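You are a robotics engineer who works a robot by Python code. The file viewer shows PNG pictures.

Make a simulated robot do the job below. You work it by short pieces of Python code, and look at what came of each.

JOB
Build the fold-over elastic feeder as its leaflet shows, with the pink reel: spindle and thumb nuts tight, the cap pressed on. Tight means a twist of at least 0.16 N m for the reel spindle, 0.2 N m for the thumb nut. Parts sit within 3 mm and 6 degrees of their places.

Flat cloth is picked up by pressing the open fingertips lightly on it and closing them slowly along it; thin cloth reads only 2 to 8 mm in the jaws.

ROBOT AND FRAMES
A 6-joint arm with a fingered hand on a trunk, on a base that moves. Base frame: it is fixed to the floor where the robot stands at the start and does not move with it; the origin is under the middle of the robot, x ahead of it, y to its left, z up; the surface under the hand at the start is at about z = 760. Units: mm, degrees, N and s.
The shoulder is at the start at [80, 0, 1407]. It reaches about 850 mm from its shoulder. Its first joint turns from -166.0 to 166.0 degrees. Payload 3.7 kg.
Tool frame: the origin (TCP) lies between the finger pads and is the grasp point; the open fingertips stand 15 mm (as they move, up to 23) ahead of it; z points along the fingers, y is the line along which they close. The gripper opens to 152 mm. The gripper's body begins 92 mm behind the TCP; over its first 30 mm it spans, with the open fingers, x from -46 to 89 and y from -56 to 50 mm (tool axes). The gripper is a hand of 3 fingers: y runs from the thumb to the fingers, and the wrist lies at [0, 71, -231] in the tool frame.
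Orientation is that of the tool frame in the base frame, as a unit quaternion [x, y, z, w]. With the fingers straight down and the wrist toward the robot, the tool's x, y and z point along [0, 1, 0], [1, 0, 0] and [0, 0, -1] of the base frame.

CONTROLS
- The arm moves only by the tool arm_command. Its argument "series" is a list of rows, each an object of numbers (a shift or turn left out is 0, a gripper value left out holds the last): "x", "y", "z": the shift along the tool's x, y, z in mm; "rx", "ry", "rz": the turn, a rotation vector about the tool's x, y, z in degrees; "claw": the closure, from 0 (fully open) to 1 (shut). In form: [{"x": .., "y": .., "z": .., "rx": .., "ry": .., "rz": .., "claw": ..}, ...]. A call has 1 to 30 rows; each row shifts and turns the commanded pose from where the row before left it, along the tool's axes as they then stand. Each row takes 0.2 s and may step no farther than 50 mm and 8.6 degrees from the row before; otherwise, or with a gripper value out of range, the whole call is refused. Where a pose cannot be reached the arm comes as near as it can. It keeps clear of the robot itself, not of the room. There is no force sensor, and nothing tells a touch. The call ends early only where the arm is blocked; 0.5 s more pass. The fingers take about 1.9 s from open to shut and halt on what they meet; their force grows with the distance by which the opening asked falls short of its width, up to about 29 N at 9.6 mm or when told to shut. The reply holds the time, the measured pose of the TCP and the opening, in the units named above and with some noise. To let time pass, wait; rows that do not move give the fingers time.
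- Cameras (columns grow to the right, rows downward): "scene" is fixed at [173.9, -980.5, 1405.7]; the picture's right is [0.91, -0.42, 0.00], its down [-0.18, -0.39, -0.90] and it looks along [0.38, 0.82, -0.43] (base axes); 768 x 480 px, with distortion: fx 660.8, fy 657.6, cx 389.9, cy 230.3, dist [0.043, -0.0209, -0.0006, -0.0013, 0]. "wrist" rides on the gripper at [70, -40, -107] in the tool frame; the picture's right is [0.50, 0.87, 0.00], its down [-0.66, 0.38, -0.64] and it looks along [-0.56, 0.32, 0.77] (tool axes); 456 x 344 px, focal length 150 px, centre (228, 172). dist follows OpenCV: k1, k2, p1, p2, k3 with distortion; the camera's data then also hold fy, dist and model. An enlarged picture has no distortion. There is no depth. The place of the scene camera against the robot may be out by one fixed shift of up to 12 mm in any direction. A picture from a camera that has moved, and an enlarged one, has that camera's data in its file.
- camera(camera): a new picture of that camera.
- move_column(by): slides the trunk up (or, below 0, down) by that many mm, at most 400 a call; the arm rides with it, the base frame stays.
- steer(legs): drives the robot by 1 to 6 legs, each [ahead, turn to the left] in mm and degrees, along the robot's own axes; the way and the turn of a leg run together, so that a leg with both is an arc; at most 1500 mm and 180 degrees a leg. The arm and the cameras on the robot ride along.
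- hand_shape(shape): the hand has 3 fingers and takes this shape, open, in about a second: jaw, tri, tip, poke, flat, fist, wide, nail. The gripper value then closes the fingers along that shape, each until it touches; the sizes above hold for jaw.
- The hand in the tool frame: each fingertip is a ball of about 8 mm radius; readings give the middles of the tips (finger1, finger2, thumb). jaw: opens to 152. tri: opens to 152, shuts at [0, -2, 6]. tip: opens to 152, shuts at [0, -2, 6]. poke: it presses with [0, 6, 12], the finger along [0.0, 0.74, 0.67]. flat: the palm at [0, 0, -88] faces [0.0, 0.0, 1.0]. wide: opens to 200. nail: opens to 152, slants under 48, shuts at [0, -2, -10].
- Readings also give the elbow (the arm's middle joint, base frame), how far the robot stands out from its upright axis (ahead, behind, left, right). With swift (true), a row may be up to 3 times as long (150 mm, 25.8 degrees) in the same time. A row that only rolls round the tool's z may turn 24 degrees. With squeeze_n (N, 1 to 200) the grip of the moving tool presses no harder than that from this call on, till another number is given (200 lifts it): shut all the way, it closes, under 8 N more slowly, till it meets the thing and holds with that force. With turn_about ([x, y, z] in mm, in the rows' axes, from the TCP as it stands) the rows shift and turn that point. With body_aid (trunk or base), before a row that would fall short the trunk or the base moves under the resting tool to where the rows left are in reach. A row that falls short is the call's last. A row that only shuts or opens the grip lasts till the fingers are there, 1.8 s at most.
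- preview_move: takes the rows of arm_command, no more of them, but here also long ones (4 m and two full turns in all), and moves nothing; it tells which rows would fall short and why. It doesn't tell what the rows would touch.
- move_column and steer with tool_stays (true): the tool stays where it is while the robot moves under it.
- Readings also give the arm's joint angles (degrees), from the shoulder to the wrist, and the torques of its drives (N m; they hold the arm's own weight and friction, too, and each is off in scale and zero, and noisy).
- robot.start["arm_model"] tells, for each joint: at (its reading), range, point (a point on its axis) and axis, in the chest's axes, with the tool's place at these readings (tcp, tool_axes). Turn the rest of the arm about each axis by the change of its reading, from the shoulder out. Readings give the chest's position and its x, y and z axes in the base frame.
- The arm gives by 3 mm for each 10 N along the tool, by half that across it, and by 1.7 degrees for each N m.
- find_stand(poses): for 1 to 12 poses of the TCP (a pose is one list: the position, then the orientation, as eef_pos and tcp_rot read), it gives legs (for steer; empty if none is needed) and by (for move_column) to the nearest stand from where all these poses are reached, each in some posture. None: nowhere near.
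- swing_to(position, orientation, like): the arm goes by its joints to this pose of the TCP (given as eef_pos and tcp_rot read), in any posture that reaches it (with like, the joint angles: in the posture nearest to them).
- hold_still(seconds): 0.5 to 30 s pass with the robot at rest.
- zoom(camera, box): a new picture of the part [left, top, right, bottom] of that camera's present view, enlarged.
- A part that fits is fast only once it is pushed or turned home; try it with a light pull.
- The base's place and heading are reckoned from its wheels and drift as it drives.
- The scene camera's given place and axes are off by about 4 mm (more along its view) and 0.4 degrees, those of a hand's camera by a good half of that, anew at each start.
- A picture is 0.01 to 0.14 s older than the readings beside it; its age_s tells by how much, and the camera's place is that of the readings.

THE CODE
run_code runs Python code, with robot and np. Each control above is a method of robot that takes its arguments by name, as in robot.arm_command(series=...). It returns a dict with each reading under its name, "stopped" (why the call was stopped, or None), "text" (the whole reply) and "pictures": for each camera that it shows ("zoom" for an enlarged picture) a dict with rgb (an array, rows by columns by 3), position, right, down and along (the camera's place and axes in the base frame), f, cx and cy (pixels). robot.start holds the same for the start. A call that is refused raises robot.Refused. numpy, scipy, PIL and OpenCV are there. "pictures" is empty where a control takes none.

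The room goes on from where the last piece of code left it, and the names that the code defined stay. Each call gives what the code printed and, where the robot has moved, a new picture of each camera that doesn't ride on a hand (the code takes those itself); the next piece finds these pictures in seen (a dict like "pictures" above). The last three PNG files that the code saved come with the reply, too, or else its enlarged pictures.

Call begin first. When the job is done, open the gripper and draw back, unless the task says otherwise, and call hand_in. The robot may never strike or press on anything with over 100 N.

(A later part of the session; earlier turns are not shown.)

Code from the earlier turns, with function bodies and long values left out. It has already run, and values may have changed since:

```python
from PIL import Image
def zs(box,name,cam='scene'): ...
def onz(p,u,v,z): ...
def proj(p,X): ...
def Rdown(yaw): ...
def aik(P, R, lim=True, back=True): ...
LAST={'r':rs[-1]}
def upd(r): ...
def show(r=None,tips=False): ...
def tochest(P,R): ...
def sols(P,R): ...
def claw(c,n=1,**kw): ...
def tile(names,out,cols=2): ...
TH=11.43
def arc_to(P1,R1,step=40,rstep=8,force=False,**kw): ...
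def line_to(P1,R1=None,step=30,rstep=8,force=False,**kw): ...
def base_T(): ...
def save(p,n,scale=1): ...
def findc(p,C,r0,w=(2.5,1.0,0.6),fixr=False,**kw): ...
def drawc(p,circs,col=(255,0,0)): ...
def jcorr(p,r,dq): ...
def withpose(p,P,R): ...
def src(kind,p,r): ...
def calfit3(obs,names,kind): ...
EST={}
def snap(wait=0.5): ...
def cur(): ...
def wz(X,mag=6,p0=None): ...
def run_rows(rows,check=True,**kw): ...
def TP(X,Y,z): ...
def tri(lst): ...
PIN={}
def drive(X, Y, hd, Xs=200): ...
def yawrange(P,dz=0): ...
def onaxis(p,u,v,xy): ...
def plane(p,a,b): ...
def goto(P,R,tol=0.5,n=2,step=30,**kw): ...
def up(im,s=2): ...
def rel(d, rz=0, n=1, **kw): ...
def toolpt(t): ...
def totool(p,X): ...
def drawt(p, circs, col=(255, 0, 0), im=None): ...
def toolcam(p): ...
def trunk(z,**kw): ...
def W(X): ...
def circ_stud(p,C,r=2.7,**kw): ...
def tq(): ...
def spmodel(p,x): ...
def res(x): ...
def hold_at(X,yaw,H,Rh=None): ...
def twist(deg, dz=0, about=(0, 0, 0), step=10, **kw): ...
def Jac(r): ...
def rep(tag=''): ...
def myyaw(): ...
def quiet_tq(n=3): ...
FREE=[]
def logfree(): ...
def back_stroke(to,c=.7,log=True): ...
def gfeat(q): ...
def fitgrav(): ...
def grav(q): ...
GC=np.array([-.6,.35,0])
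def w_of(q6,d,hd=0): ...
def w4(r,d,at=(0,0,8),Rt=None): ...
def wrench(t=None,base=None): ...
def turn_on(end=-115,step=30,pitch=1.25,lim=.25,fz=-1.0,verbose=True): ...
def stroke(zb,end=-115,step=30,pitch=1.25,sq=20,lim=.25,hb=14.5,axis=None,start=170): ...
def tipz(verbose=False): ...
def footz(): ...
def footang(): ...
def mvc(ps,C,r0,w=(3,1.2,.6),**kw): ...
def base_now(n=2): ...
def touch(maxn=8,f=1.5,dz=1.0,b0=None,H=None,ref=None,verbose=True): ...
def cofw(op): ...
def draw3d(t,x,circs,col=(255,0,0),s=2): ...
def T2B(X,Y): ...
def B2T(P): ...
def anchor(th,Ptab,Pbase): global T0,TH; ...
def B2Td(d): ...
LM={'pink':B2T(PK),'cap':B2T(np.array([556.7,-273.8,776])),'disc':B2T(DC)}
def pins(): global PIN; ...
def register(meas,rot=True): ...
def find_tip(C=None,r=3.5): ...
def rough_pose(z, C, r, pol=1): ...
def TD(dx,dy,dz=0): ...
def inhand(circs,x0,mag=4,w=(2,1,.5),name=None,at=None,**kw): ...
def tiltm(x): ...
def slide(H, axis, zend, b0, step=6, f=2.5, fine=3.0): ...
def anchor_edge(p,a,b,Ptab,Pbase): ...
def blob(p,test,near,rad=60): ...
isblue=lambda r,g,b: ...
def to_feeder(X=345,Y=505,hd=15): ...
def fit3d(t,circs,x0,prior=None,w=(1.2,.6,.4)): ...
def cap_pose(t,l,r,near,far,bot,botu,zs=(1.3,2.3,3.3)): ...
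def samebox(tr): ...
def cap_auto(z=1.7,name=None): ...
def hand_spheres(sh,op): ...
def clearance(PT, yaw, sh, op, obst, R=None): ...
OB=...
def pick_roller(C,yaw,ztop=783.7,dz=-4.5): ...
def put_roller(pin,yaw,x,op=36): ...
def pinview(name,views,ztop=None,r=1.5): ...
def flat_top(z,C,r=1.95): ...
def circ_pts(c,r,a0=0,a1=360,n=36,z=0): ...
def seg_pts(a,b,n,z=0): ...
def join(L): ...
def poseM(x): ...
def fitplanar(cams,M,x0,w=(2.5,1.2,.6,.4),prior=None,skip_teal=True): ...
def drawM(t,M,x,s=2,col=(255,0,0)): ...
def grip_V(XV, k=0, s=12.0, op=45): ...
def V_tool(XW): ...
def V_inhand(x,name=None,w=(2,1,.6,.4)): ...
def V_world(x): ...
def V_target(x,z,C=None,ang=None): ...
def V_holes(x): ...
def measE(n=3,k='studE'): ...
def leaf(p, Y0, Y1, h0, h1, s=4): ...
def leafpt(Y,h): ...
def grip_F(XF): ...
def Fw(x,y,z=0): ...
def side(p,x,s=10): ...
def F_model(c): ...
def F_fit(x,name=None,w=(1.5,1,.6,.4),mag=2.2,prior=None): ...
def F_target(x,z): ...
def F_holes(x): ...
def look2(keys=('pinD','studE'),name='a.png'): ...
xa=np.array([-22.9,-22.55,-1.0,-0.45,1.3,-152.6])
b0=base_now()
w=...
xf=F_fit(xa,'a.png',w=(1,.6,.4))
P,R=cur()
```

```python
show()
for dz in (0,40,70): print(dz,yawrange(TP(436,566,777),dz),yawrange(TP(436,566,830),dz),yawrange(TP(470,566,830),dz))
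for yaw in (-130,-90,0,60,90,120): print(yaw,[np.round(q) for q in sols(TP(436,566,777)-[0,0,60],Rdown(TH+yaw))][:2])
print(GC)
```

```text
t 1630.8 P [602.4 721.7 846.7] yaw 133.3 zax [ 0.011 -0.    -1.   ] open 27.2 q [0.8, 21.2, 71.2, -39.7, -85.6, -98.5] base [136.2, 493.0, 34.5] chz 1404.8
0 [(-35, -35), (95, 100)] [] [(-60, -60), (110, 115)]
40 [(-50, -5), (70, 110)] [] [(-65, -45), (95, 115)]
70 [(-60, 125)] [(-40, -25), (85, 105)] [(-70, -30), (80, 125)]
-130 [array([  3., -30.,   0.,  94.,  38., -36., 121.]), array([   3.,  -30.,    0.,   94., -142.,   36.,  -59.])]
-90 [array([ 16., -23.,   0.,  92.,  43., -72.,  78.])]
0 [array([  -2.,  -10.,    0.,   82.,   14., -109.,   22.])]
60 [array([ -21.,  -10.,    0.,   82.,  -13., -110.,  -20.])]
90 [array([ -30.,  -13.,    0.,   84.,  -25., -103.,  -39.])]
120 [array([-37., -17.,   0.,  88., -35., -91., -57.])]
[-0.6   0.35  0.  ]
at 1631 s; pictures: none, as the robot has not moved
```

```python
arc_to(TP(620,560,850),TH+110,step=30); upd(robot.hand_shape(shape='jaw')); claw(cofw(50),squeeze_n=200)
trunk(1455,tool_stays=True); upd(robot.steer(legs=[[-70,0]])); snap(); show(); print(base_T())
print(yawrange(TP(436,566,777)),yawrange(TP(465,590,820)))
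arc_to(TP(470,600,815),TH+105,step=25); snap(); show()
N1=TP(436,566,773.8); za=wz(N1,5); Image.fromarray(up(drawc(za,[(N1,13.5),(N1,3.3)]),2)).save('a.png')
zs([150,180,186,206],'b.png')
```

```text
t 1639.3 P [427.  647.7 850.5] yaw 125.6 zax [ 0.001  0.003 -1.   ] open 49.4 q [-6.1, 3.4, 87.1, -39.8, -93.5, -86.3] base [85.4, 454.6, 34.9] chz 1452.6
[173.789 438.926  19.705]
[(-110, 5), (50, 165)] [(-180, -155), (-145, -25), (85, 175)]
t 1641.2 P [326.4 686.2 815.3] yaw 120.0 zax [ 0.002  0.001 -1.   ] open 49.4 q [-25.1, -0.5, 83.9, -35.1, -103.1, -62.3] base [85.3, 454.5, 34.9] chz 1450.3
at 1641 s; pictures: scene, a.png, b.png
```

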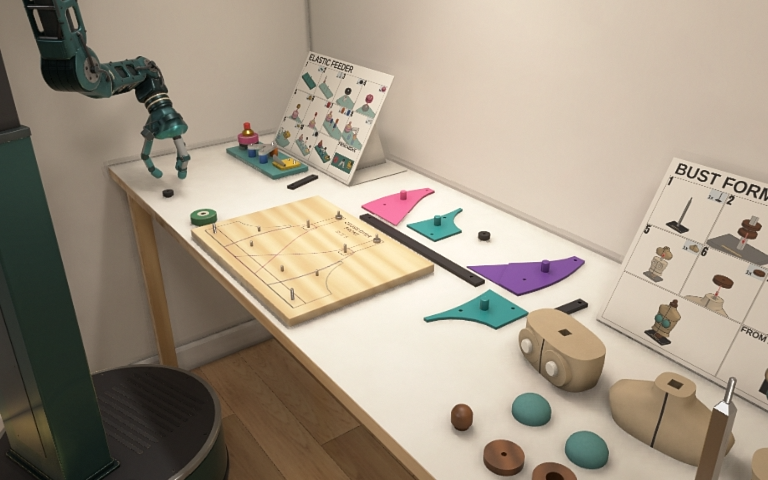

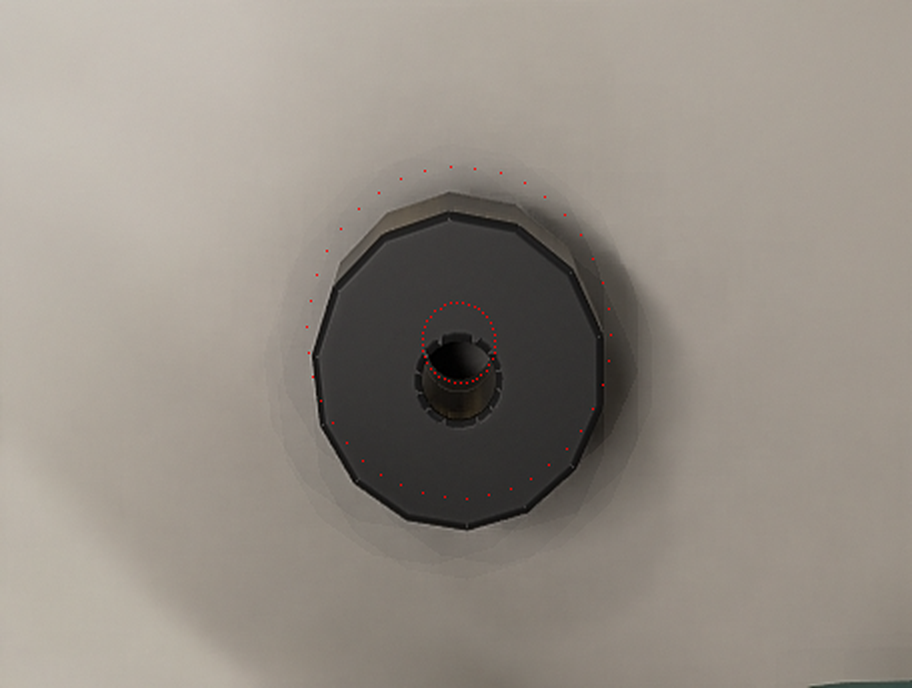

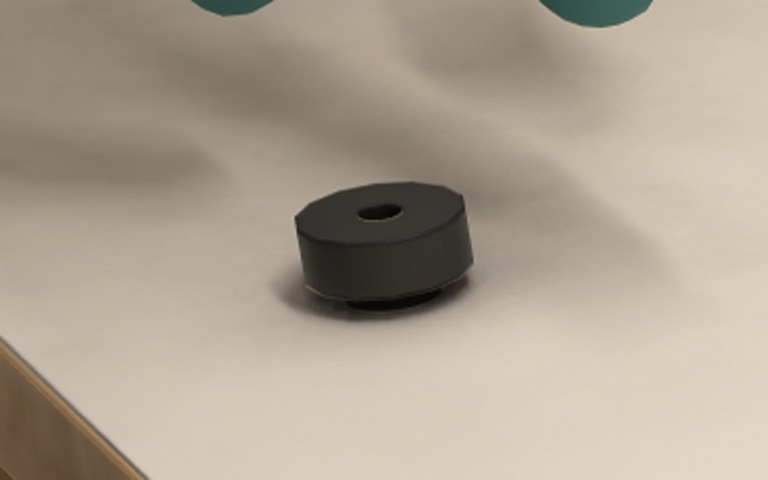

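```python
N1=onz(za,459/2,380/2,773.8); f=findc(za,N1,3.7,w=(.6,.4)); print(f['C']-N1,f['r'],f['n']); f2=findc(za,N1,12.8,w=(.7,.5)); print(f2['C']-N1,f2['r'],f2['n'])
goto(*hold_at(np.r_[N1[:2],800],110,GC),step=15); zb=wz(N1,5)
Image.fromarray(up(drawc(zb,[(N1,12.8),(N1,3.7)]),2)).save('a.png')
f=findc(zb,N1,3.7,w=(1,.6,.4)); print(f['C']-N1,f['r'],f['n']); f2=findc(zb,N1,12.8,w=(1,.7,.5)); print(f2['C']-N1,f2['r'],f2['n'])
```

```text
[0.094 0.053 0.   ] 3.970703774824344 58
[0.027 0.089 0.   ] 13.186574175756414 58
goto err [0.141 0.658 0.14 ] 0.22 deg
[0.333 1.228 0.   ] 3.3849144338904518 61
[0.192 1.042 0.   ] 13.401353505803163 56
at 1644 s; pictures: scene, a.png
```

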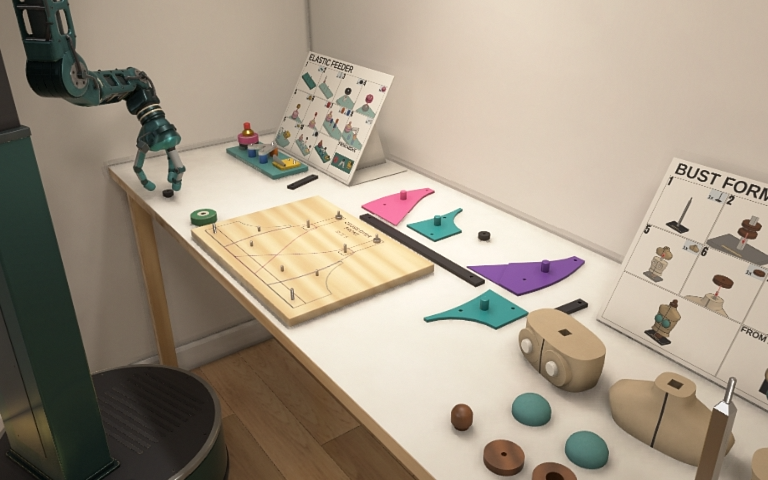

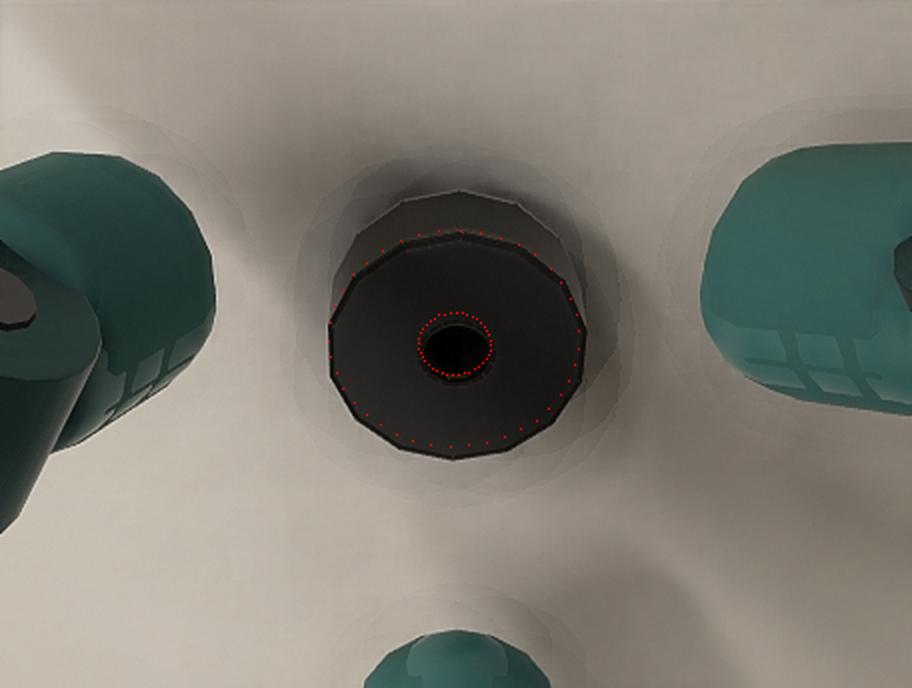

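```python
C,r=mvc([za,zb],N1+[0,.5,0],13.2,w=(1.2,.7,.5)); N1=np.r_[f2['C'][:2],773.8]*.6+np.r_[C[:2],773.8]*.4
claw(cofw(40))
goto(*hold_at(np.r_[N1[:2],781],110,GC),step=8); b0=base_now()
hit,_=touch(9,f=1.2,b0=b0); zt=cur()[0][2]
rel([0,0,1.6]); snap(); print(cur()[0],wrench(tq()-b0))
def polyM(R=13.5,n=14,z=0.4):
    V=[R*np.array([np.cos(2*np.pi*i/n),np.sin(2*np.pi*i/n)]) for i in range(n+1)]
    return join([seg_pts(V[i]*.8+V[i+1]*.2,V[i]*.2+V[i+1]*.8,5,z=z) for i in range(n)]+[circ_pts((0,0),3.35,n=28,z=.5)])
NM=polyM()
def N_fit(x,name=None,scan=True,mag=6,verbose=True):
    t=toolcam(wz(toolpt(x[:3]),mag)); best=None
    for a in (np.arange(0,25.7,4.3) if scan else [x[5]]):
        r=fitplanar([t],NM,np.r_[x[:5],a],w=(1.0,.5,.35))
        if best is None or r[1]>best[1]: best=r
    x,n,N=best
    if verbose: print('  N',x,n,N,'op',LAST['r']['opening'])
    if name: save(drawM(t,NM,x),name)
    return x
P,R=cur(); xn0=np.r_[R.inv().apply(N1-P),0,0,0]; print(xn0); xn0=N_fit(xn0,'b.png')
claw(1,squeeze_n=8); snap(); show(tips=True); xn=N_fit(xn0)
claw(1,squeeze_n=14); snap(); xn=N_fit(xn)
rel([0,0,6],n=2); snap(); xn=N_fit(xn,'a.png'); show(tips=True)
```

```text
circle [306.307 648.099 776.426] T [437.691 567.759 776.426] r [12.951 13.09 ] n [np.int64(59), np.int64(53)] e [0.043 0.043]
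goto err [0.825 0.233 0.162] 0.57 deg
   down 0 [307.162 648.578 781.16 ] [-0.012 -0.054  0.105  0.001]
   down 1 [306.515 647.965 778.974] [-0.079  0.054  0.266 -0.011]
   down 2 [306.739 648.234 778.409] [-0.069 -0.019 -0.122  0.01 ]
   down 3 [306.989 648.407 777.389] [ 0.031  0.044  0.147 -0.01 ]
   down 4 [307.835 647.721 775.757] [-0.038 -0.124  0.008  0.02 ]
   down 5 [307.386 648.929 776.151] [ 0.05  -0.148 -0.548  0.011]
   down 6 [307.047 647.955 775.134] [ 0.58  -0.405 -2.493 -0.1  ]
[306.904 648.167 776.042] [-0.57   0.038 -0.274  0.007]
[-0.244  0.854  2.242  0.     0.     0.   ]
  N [-0.05   0.49   1.852 -0.625 -0.521 23.32 ] 69 98 op 39.7
t 1657.9 P [304.6 647.2 775.3] yaw 125.2 zax [ 0.01   0.003 -1.   ] open 22.3 q [-25.7, -6.9, 81.6, -36.0, -93.3, -60.7] base [85.3, 454.5, 34.9] chz 1452.7
   tips [[17.5, 9.3, 5.8], [-17.9, 9.2, 5.2], [-0.5, -19.2, 5.6]] tq [-1.39, 2.61, 0.75, 2.66, -0.45, -0.26, -0.09]
  N [-0.049  0.415  1.228  1.263  0.865 -1.906] 63 86 op 22.3
  N [ 0.222  0.218  1.049  0.547  1.033 -1.755] 69 83 op 21.9
  N [ 0.206  0.231  1.082  0.428  0.935 -1.186] 68 83 op 21.9
t 1660.3 P [306.  646.9 781.1] yaw 125.2 zax [ 0.01   0.003 -1.   ] open 21.9 q [-25.7, -7.3, 83.3, -36.0, -94.4, -61.6] base [85.3, 454.5, 34.9] chz 1452.7
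   tips [[15.4, 8.8, 6.1], [-15.7, 9.8, 6.0], [-0.5, -19.2, 5.6]] tq [-1.28, 2.63, 0.85, 2.67, -0.45, -0.24, -0.06]
at 1660 s; pictures: scene, b.png, a.png
```

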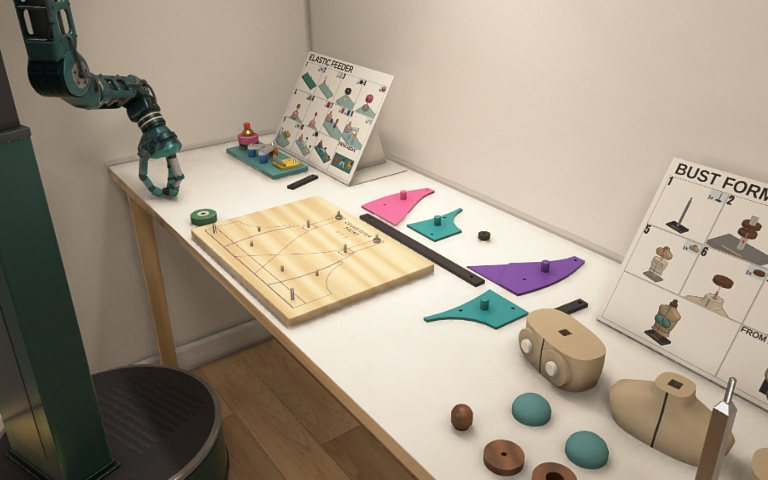

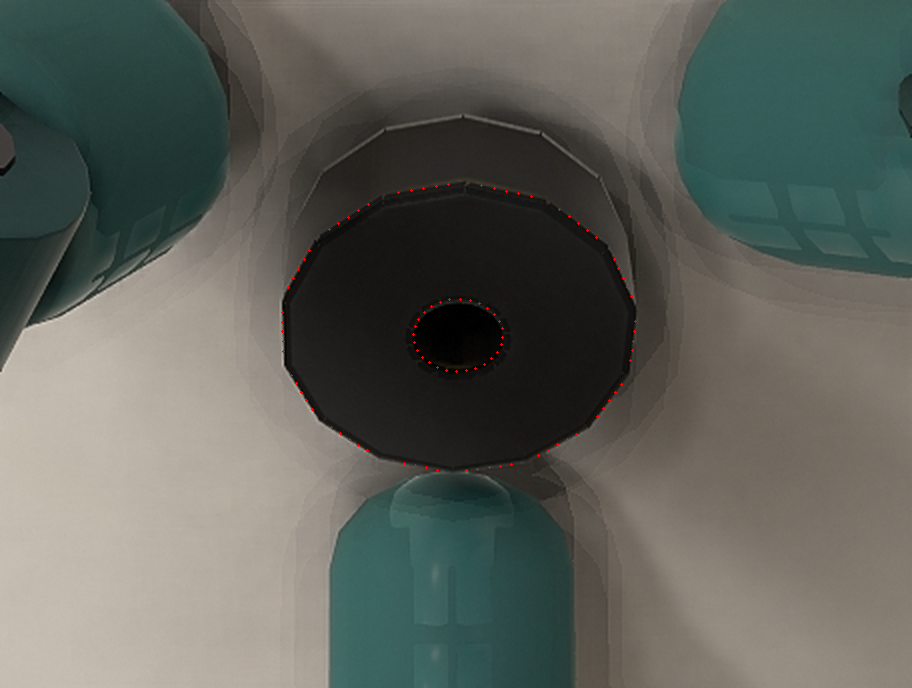

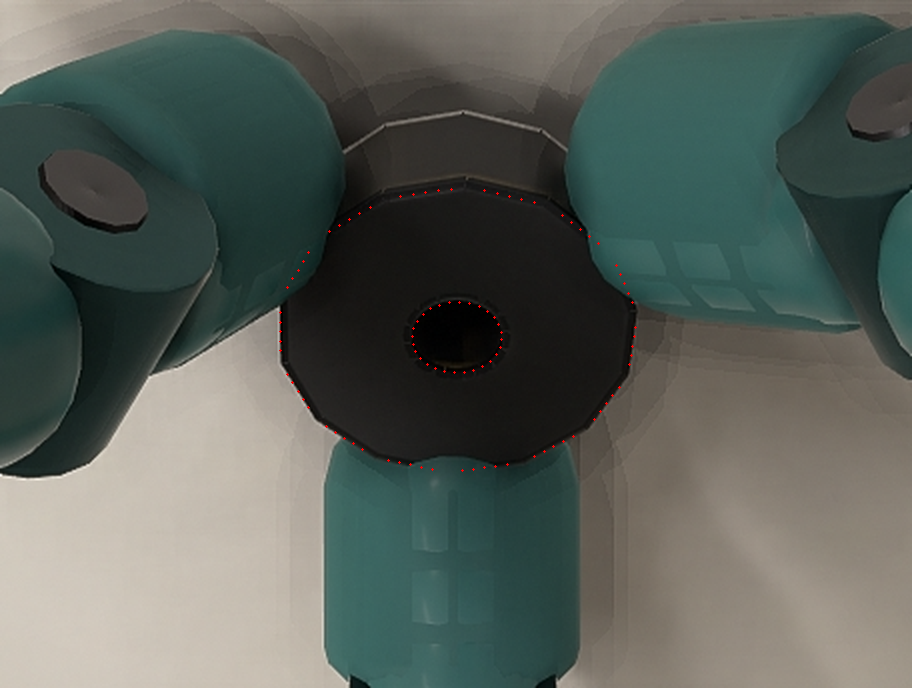

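```python
def stroke_margin(P):
    q4=[];q6=[];q2=[]
    for yaw in range(-120,171,10):
        s=[q for q in aik(*tochest(P,Rdown(TH+yaw)),back=False) if q[5]<0]
        if not s: return None
        q=s[0]; q4.append(q[3]); q6.append(q[5]); q2.append(q[1])
    return round(min(q4)),round(min(q6)),round(min(q2))
hd=np.radians(LAST['r']['robot x, y, heading'][2]); u=np.array([np.cos(hd),np.sin(hd),0]); ch=LAST['r']['chest position'][2]
for fw in (170,185,200):
    print(fw,[(tz,stroke_margin(TP(768.1,646.6,824)-u*fw-[0,0,tz-ch])) for tz in (1420,1435,1450,1465,1475)])
print(base_T(), LAST['r']['stands out'])
```

```text
170 [(1420, None), (1435, (37, -111, 5)), (1450, (26, -104, 6)), (1465, None), (1475, None)]
185 [(1420, None), (1435, None), (1450, (39, -110, 3)), (1465, (28, -103, 4)), (1475, None)]
200 [(1420, None), (1435, None), (1450, (47, -114, 0)), (1465, (40, -108, 1)), (1475, (33, -104, 1))]
[173.666 438.856  19.705] [355.0, 268.0, 304.0, 304.0]
at 1660 s; pictures: none, as the robot has not moved
```

```python
P,R=cur(); line_to(np.r_[P[:2],800],R,step=10); arc_to(TP(520,575,865),TH+130,step=20); snap(); xn=N_fit(xn)
upd(robot.steer(legs=[[180,0]])); snap(); show(); print(base_T()); xn=N_fit(xn)
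arc_to(TP(768,672,860),TH+130,step=20); snap(); show()
p=EST['p']; im=drawc(p,[(PIN[k],2) for k in ('pinA','pinB','pinC','pinD','studE')]); Image.fromarray(up(im,2)).save('b.png')
o=look2(('pinC','studE','pinB','pinD'))
```

```text
N [-0.038  0.464  1.213  0.715  1.87  -2.329] 70 82 op 21.8
t 1666.1 P [532.3 776.5 865.4] yaw 144.8 zax [-0.006 -0.001 -1.   ] open 21.8 q [-15.4, -2.5, 97.3, -39.7, -91.0, -96.9] base [230.7, 553.5, 34.7] chz 1453.5
[339.932 496.284  19.505]
  N [ 0.026  0.354  1.122  0.74   1.713 -2.102] 72 83 op 21.8
t 1668.1 P [598.5 835.7 860.2] yaw 145.2 zax [ 0.003 -0.001 -1.   ] open 21.9 q [-13.5, 12.3, 77.5, -39.9, -85.2, -95.2] base [230.7, 553.5, 34.7] chz 1453.5
   pinC [0.101 0.36  0.   ] 41 1.91
at 1668 s; pictures: scene, b.png, a.png
```

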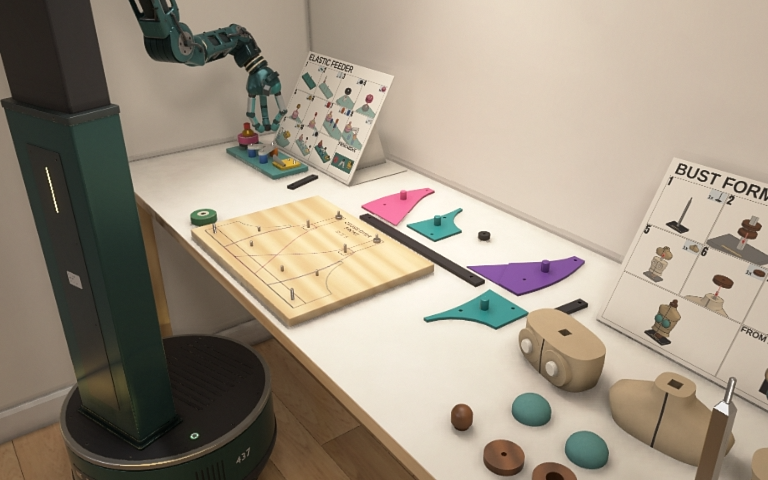

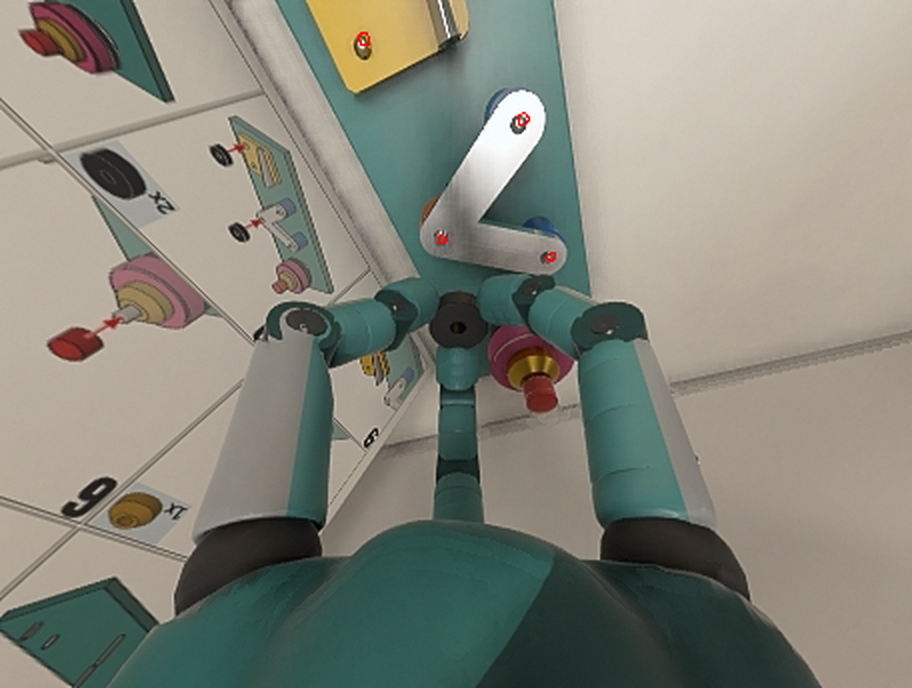

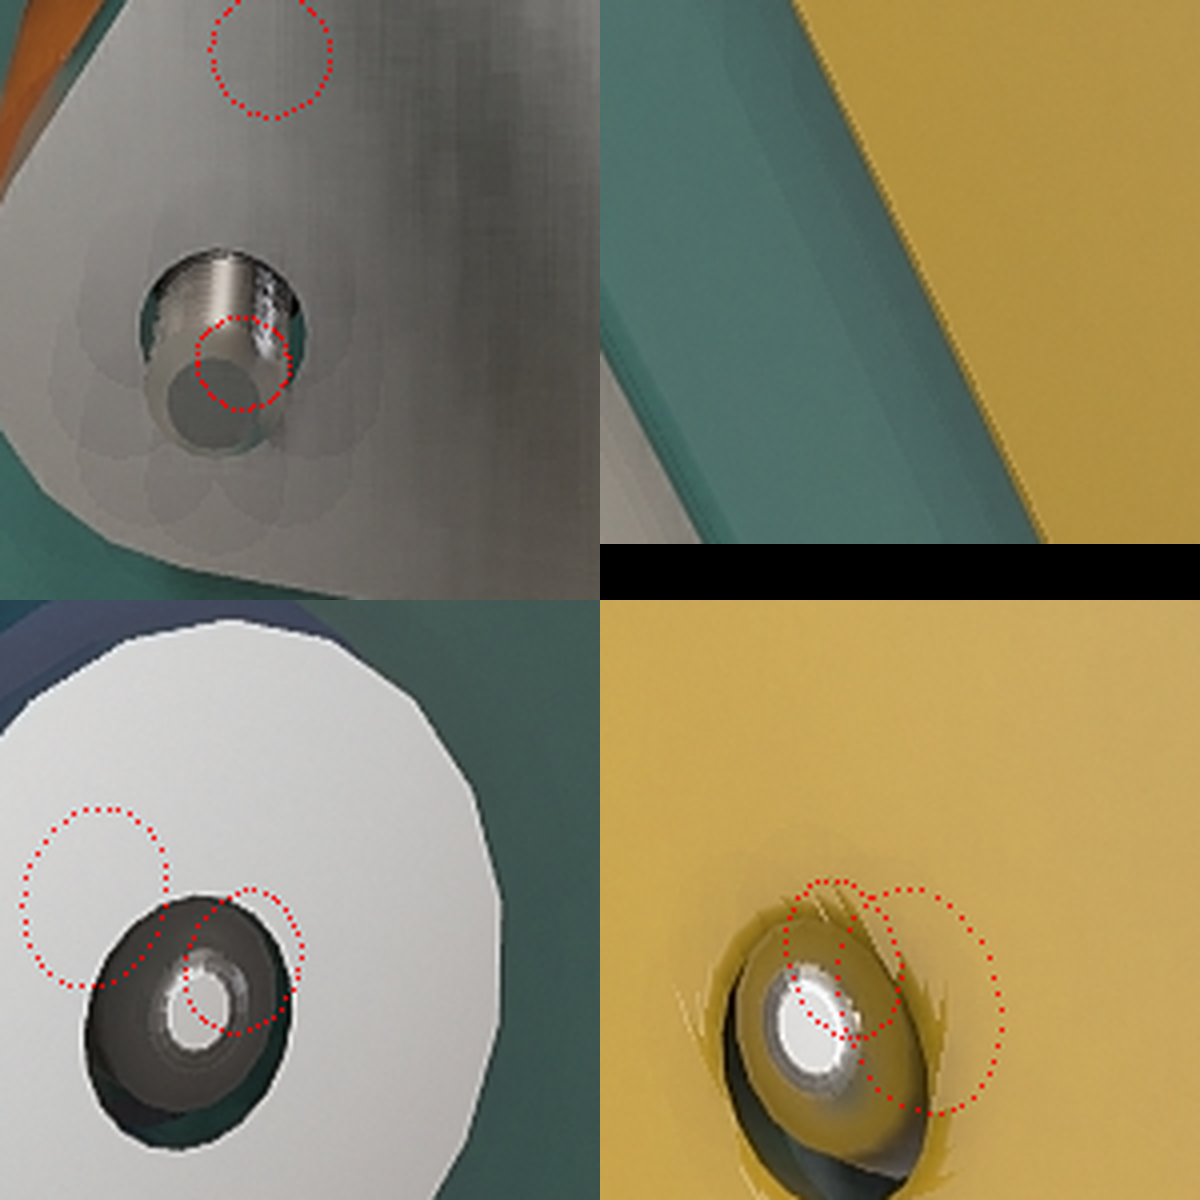

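```python
meas={}
for k,(a,b) in dict(pinC=(214,404),pinB=(198,408),pinD=(212,422)).items():
    z=wz(PIN[k],6); u,v=proj(z,PIN[k])[0]; u,v=int(u),int(v)
    meas[k]=onz(z,max(u-60,0)+(a+.5)/4,max(v-90,0)+(b+.5)/4,PIN[k][2]); print(k,meas[k]-PIN[k])
register(meas,rot=False)
def pin_near(k,yaw,ztcp,d=17):
    # stand so that the pin shows just beside the held nut, on the camera's side
    a=np.radians(TH+yaw+120); P=np.r_[PIN[k][:2]-d*np.array([np.cos(a),np.sin(a)]),ztcp]
    arc_to(P,TH+yaw,step=15); snap(); z=wz(PIN[k],6); f=flat_top(z,PIN[k]); print('  ',yaw,f['C']-PIN[k],f['n'],round(f['r'],2))
    u,v=proj(z,PIN[k])[0]; im=drawc(z,[(f['C'],1.95)]); u,v=int(u),int(v)
    return z,f,up(np.ascontiguousarray(im[max(v-60,0):v+60,max(u-60,0):u+60]),4)
vs=[pin_near('pinC',y,838) for y in (130,170)]
tile([v[2] for v in vs],'a.png',2); Image.fromarray(up(EST['p']['rgb'],2)).save('b.png')
```

```text
pinC [1.398 1.633 0.   ]
pinB [1.463 1.145 0.   ]
pinD [1.522 1.412 0.   ]
TH 15.195077246348411 T0 [ 34.193 -13.135] base [338.156 495.319  19.505]
res [ 0.063 -0.236 -0.002  0.252 -0.061 -0.015]
   130 [-0.219 -0.414  0.   ] 72 1.96
   170 [-0.919 -0.612  0.   ] 72 1.98
at 1672 s; pictures: scene, a.png, b.png
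```

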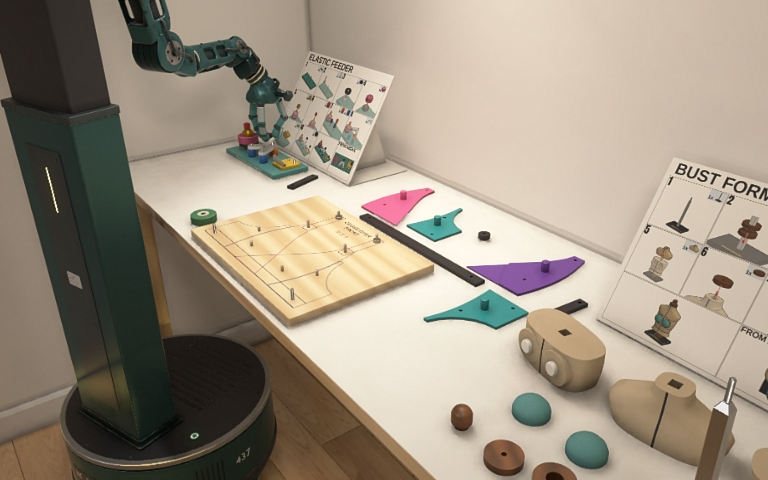

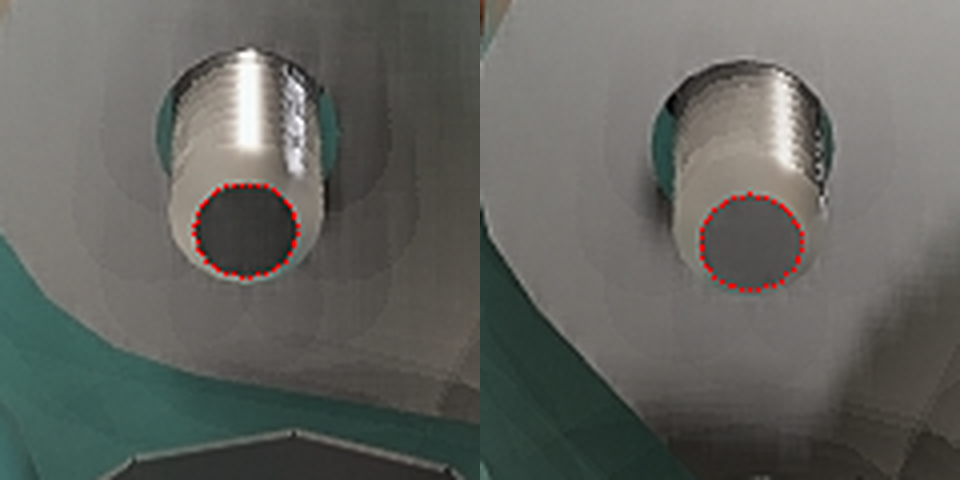

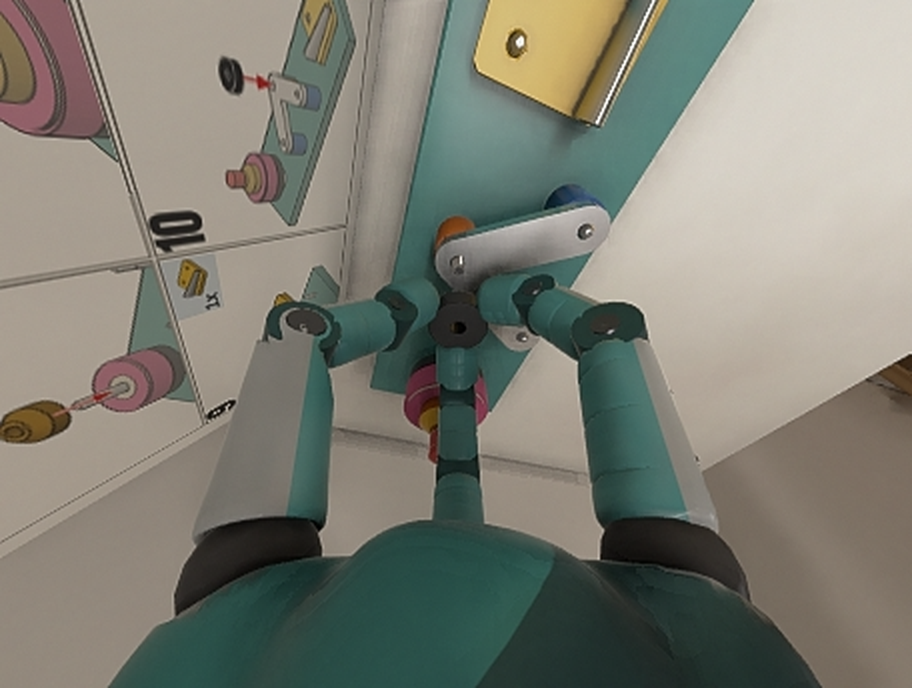

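```python
print(len(FREE))
PCc=PIN['pinC']+[-.5,-.4,0]
print([ (y,clearance(np.r_[B2T(PCc)[:2],823],y,'jaw',34,{k:v for k,v in OB.items() if k!='C'})) for y in range(-120,180,20)])
line_to(np.r_[PCc[:2],840],TH+170,step=10); snap(); logfree(); rec=[]
for i in range(10):
    twist(28.5,0,about=[0,0.4,10]); snap(); logfree(); rec.append(np.r_[myyaw(),wrench(),cur()[0]-PCc])
print(np.array(rec))
vs+= [pin_near('pinC',y,838) for y in (-110,-20,70,170)]
fitgrav()
```

```text
30
[(-120, (np.float64(26.7), 'A')), (-100, (np.float64(20.6), 'B')), (-80, (np.float64(19.1), 'B')), (-60, (np.float64(24.0), 'B')), (-40, (np.float64(20.0), 'A')), (-20, (np.float64(20.4), 'A')), (0, (np.float64(26.7), 'A')), (20, (np.float64(20.6), 'B')), (40, (np.float64(19.1), 'B')), (60, (np.float64(24.0), 'B')), (80, (np.float64(20.0), 'A')), (100, (np.float64(20.4), 'A')), (120, (np.float64(26.7), 'A')), (140, (np.float64(20.6), 'B')), (160, (np.float64(19.1), 'B'))]
[[ 141.613   -0.16     0.012    0.112    0.079   -0.222   -0.836   22.788]
 [ 113.347   -0.152    0.104    0.765    0.07     0.455   -0.725   23.873]
 [  84.915   -0.093   -0.008    0.609    0.05     0.994   -0.552   22.481]
 [  56.206    0.066    0.007    0.785    0.082    1.168   -0.375   22.948]
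 [  27.948    0.005   -0.063    0.065    0.099    0.396   -1.172   22.645]
 [  -0.715    0.099   -0.164    0.177    0.124   -0.452   -0.39    23.531]
 [ -29.054   -0.047   -0.111    0.2      0.072   -0.264    0.161   23.261]
 [ -57.496    0.04    -0.047   -0.014    0.101   -1.002    0.044   23.458]
 [ -86.048   -0.069   -0.031    0.395    0.094   -0.5     -0.318   23.661]
 [-114.351   -0.021    0.093   -0.26     0.037    1.17     0.156   23.47 ]]
   -110 [-1.005 -0.437  0.   ] 72 1.95
   -20 [-0.863 -0.625  0.   ] 72 1.94
   70 [-0.618 -0.516  0.   ] 57 2.03
   170 [-0.768 -0.256  0.   ] 72 1.97
grav res [0.066 0.211 0.062 0.02  0.025 0.024]
at 1704 s; pictures: scene, 3548_zoom.png, 3553_zoom.png, 3558_zoom.png
```

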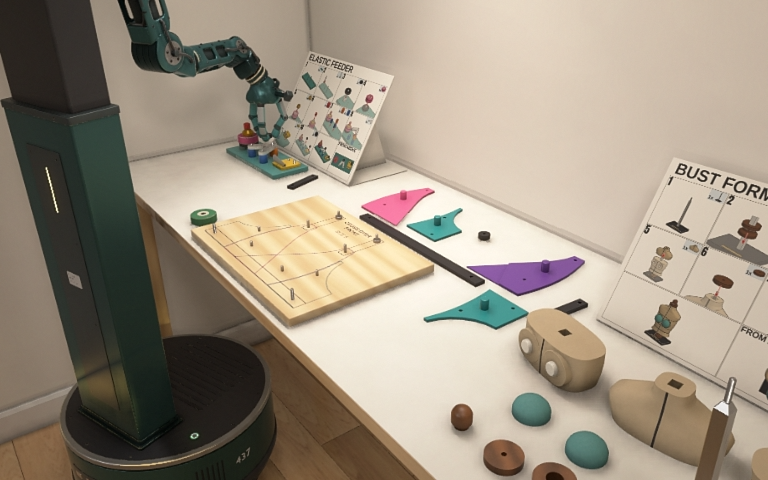

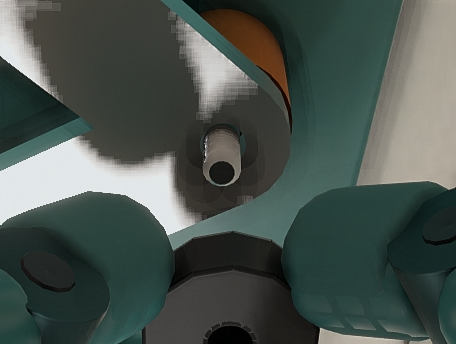

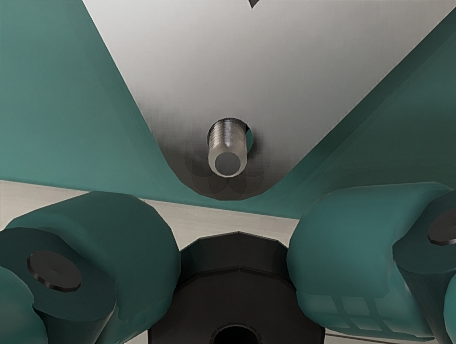

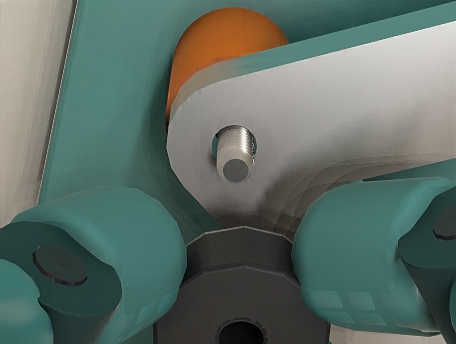

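```python
AX=PIN['pinC']+[-.8,-.45,0]
FREE_old=FREE[:30]; FREE[:]=FREE_old[::3]+FREE[30:]*3; fitgrav()
xn=N_fit(xn,'a.png'); HN=np.array([0.05,0.4,15.4])
goto(*hold_at(AX+[0,0,3],170,HN),step=6,n=3,tol=.45); b0=base_now(); print(wrench())
for i in range(10):
    e=toolpt(HN)-AX; lat=-e[:2]*.7*(np.abs(e[:2])>.5)
    rel([lat[0],lat[1],-1.0]); snap(); w=wrench(tq()-b0); print(toolpt(HN)-AX,w)
    if w[2]<-1.5: break
xn=N_fit(xn,'a.png')
```

```text
grav res [0.047 0.171 0.052 0.017 0.024 0.022]
  N [-0.39   0.692  1.522  0.765  2.727 22.751] 67 79 op 22.1
goto err [ 0.28   0.028 -0.176] 0.23 deg
[-0.156  0.114  0.145  0.   ]
[0.038 0.452 2.077] [ 0.04  -0.148  0.093  0.027]
[ 0.585 -0.215  0.256] [ 0.022 -0.041 -0.101 -0.029]
[ 0.211 -0.175 -0.735] [-0.131 -0.114  0.095 -0.016]
[ 1.239  0.14  -1.463] [-0.145 -0.09   0.172 -0.02 ]
[-0.297  0.926 -2.403] [-1.244  0.746  0.087 -0.07 ]
[-0.153 -0.281 -3.997] [-1.392 -0.924  0.879 -0.006]
[-0.413 -0.325 -4.31 ] [-2.323 -0.99   0.354 -0.024]
[-0.099 -0.28  -4.278] [-2.645 -0.643 -0.448  0.011]
[ 0.77  -0.074 -4.204] [-2.239 -0.499 -2.622  0.014]
  N [ 0.003  0.623  0.891  0.963  1.421 -1.929] 71 81 op 22.6
at 1717 s; pictures: scene, a.png
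```

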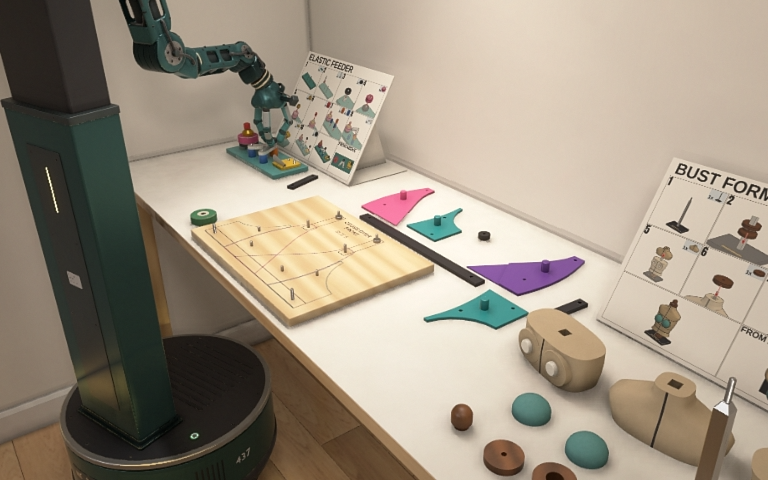

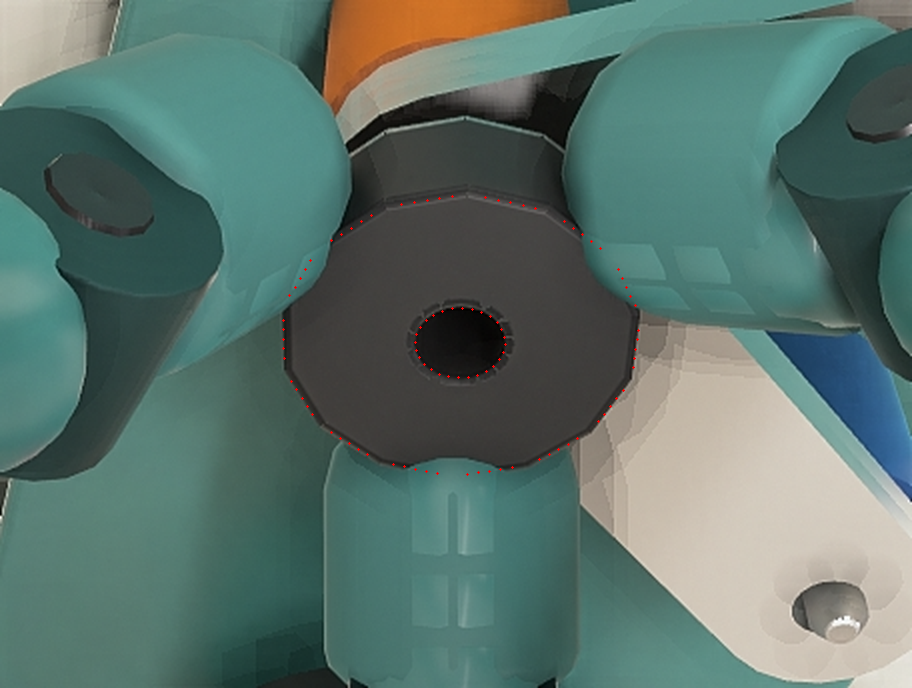

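```python
rel([0.9,0.2,0]); snap(); print(wrench())
GC=np.array([0.0,0.45,0.])
r=turn_on(-115,step=28.5,pitch=1.25,lim=.2,fz=-1.5)
xn=N_fit(xn,'a.png'); print('nut top',toolpt(xn[:3])-AX)
```

```text
[-1.395 -1.372 -1.177  0.034]
  yaw 142 z 827.5 op 22.7 [-0.276  0.101 -3.544 -0.042]
  yaw 113 z 827.6 op 22.4 [ 0.026 -0.563 -2.827 -0.02 ]
  yaw 85 z 827.3 op 22.4 [-0.219 -0.773 -3.211 -0.034]
  yaw 56 z 827.3 op 22.3 [ 0.093 -0.441 -0.688  0.032]
  yaw 28 z 827.2 op 22.3 [ 1.674 -0.788 -0.774 -0.004]
  yaw -1 z 826.8 op 22.1 [ 0.852 -0.033 -2.236 -0.001]
  yaw -29 z 827.5 op 21.8 [-0.554 -1.613 -0.366 -0.009]
  yaw -57 z 826.8 op 22.0 [-0.444 -0.325 -0.6    0.01 ]
  yaw -86 z 827.2 op 22.7 [-0.15   0.068 -0.197  0.025]
  yaw -115 z 826.5 op 22.2 [-0.454 -0.176  0.181  0.042]
  N [-0.007  0.912  1.09  -0.032  2.259 21.598] 61 81 op 22.2
nut top [-0.355  0.224  8.911]
at 1739 s; pictures: scene, a.png
```

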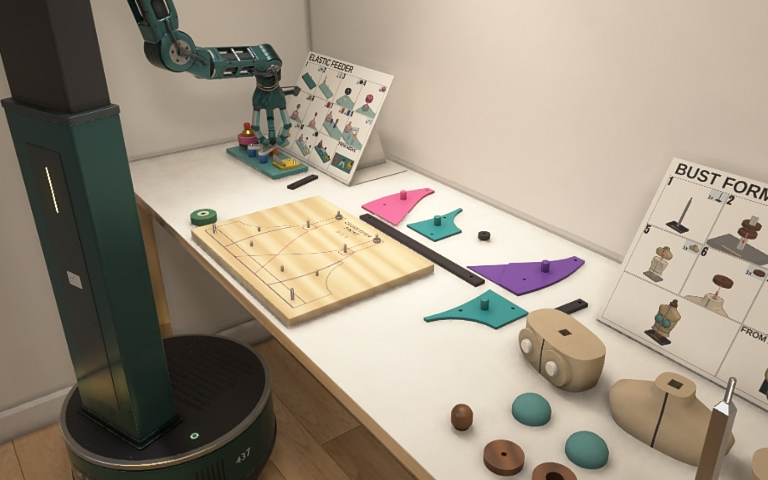

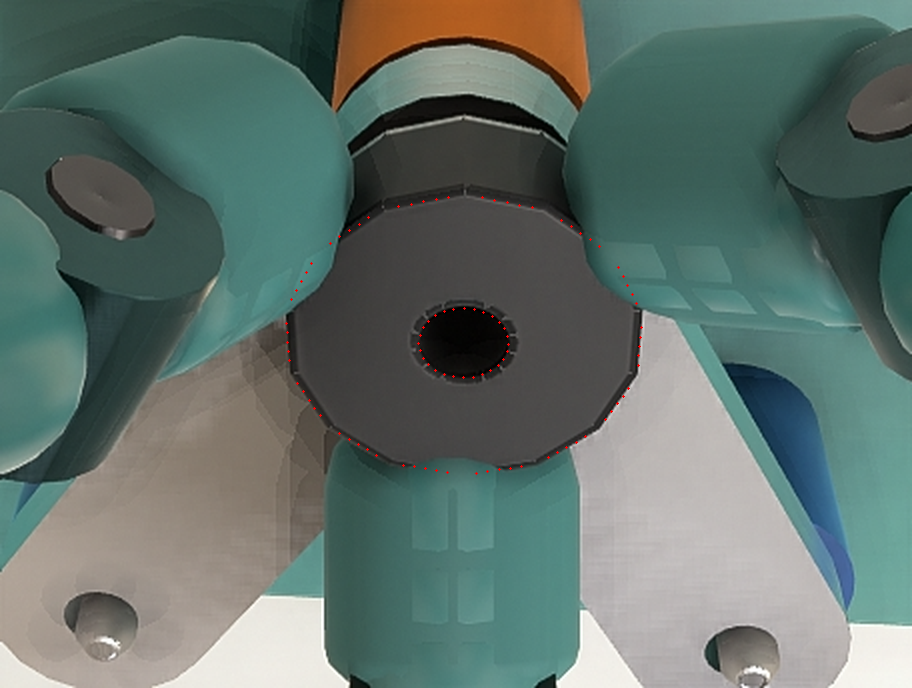

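```python
z0=cur()[0][2]
for i in range(3):
    rel([0,0,1.0]); snap(); print(cur()[0][2]-z0,wrench())
rel([0,0,-3]); snap(); print(cur()[0][2]-z0,wrench())
```

```text
0.4125620414099558 [-0.703 -1.777  1.629 -0.015]
0.9100151930705351 [-2.19  -1.607  3.975 -0.062]
0.9965247750800472 [-0.482  0.146  4.173 -0.011]
0.11638087177084344 [-0.342 -0.045 -0.137  0.017]
at 1744 s; pictures: scene
```

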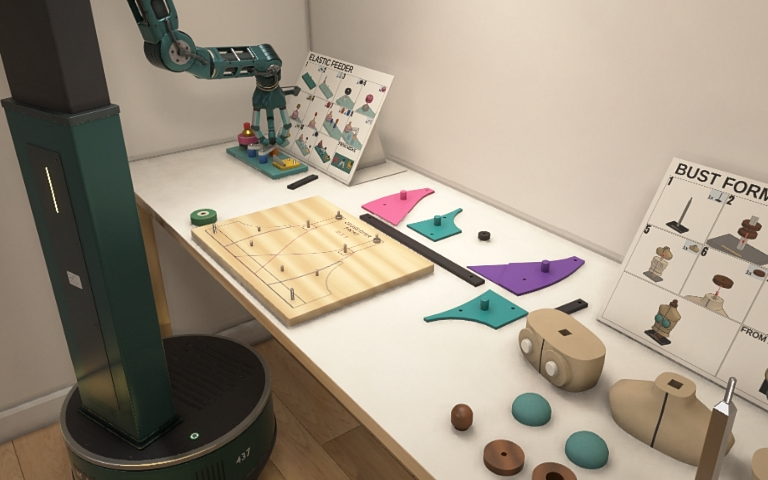

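```python
def nut_stroke(AX,ztop,hz=2.8,sq=18,lim=.15,start=170,end=-115,op=40,lift=0,pitch=1.25):
    claw(cofw(op),squeeze_n=200); snap()
    if lift: rel([0,0,lift],n=2); snap()
    while myyaw()<start-1:
        twist(-min(57,start-myyaw()),0,about=GC+[0,0,10]); snap(); logfree()
    goto(*hold_at(np.r_[AX[:2],ztop],start,GC+[0,0,hz]),step=6,n=2)
    P,R=cur(); x=N_fit(np.r_[R.inv().apply(np.r_[AX[:2],ztop]-P),0,0,0]); print('  nut top',toolpt(x[:3])-np.r_[AX[:2],0])
    claw(1,squeeze_n=sq); snap(); print('  grip',LAST['r']['opening'],wrench())
    return turn_on(end,step=28.5,pitch=pitch,lim=lim,fz=-.5)
zt=825.5
for k in range(2):
    t=nut_stroke(AX,zt); zt-=1.0
    if t: break
xn=N_fit(xn,'a.png'); print('nut top',toolpt(xn[:3])-AX)
```

```text
goto err [-0.243 -0.574 -0.392] 0.17 deg
  N [-0.277  0.849  2.337  0.879  1.651 23.621] 75 98 op 40.3
  nut top [ -0.659  -0.333 825.569]
  grip 23.8 [-0.869  0.194  1.834  0.004]
  yaw 142 z 827.1 op 23.8 [ 0.376  0.257  0.98  -0.038]
  yaw 113 z 826.3 op 23.4 [ 2.673 -0.866  1.13  -0.057]
  yaw 85 z 826.8 op 22.5 [ 0.967 -0.06   0.601  0.013]
  yaw 56 z 827.5 op 22.6 [ 1.771 -2.792  1.674 -0.064]
  yaw 28 z 826.9 op 22.5 [-0.529 -2.302 -0.657 -0.052]
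  yaw -1 z 826.7 op 23.0 [-0.709 -2.303 -0.051 -0.112]
  yaw -29 z 827.6 op 22.9 [-2.714  0.826 -0.065 -0.072]
  yaw -58 z 827.5 op 22.7 [-0.635  0.244  0.501 -0.102]
  yaw -86 z 827.5 op 22.5 [-2.29   0.612  2.598 -0.083]
  yaw -115 z 826.6 op 23.3 [-2.216  0.511  0.28  -0.086]
goto err [-0.332 -0.765 -0.221] 0.20 deg
  N [-0.78  -0.318  2.368  0.723  1.533 23.162] 79 98 op 41.4
  nut top [  0.362   0.073 824.708]
  grip 24.3 [ 0.729  1.171  0.033 -0.086]
  yaw 141 z 826.3 op 24.0 [ 2.608  1.049  3.009 -0.079]
  yaw 113 z 826.2 op 23.4 [ 0.597 -0.754 -0.343  0.019]
  yaw 85 z 826.7 op 23.4 [ 1.397 -3.071  1.533 -0.031]
  yaw 56 z 825.3 op 24.2 [-0.163 -2.139 -0.154  0.006]
  yaw 28 z 825.3 op 23.6 [-0.651 -2.206 -0.236 -0.061]
  yaw -1 z 825.1 op 23.9 [-3.138 -1.118 -0.39  -0.082]
  yaw -30 z 825.4 op 24.1 [-2.653 -0.543  0.319 -0.085]
  yaw -58 z 825.7 op 24.5 [-3.574  1.556  0.483 -0.092]
  yaw -87 z 825.5 op 24.0 [-1.956  2.305  0.666 -0.072]
  yaw -115 z 826.2 op 24.0 [-1.245  3.086  2.272 -0.084]
  N [-3.708  1.489  4.61   1.782 -0.742 -0.298] 49 75 op 24.2
nut top [-1.721 -0.914  4.709]
at 1827 s; pictures: scene, a.png
```

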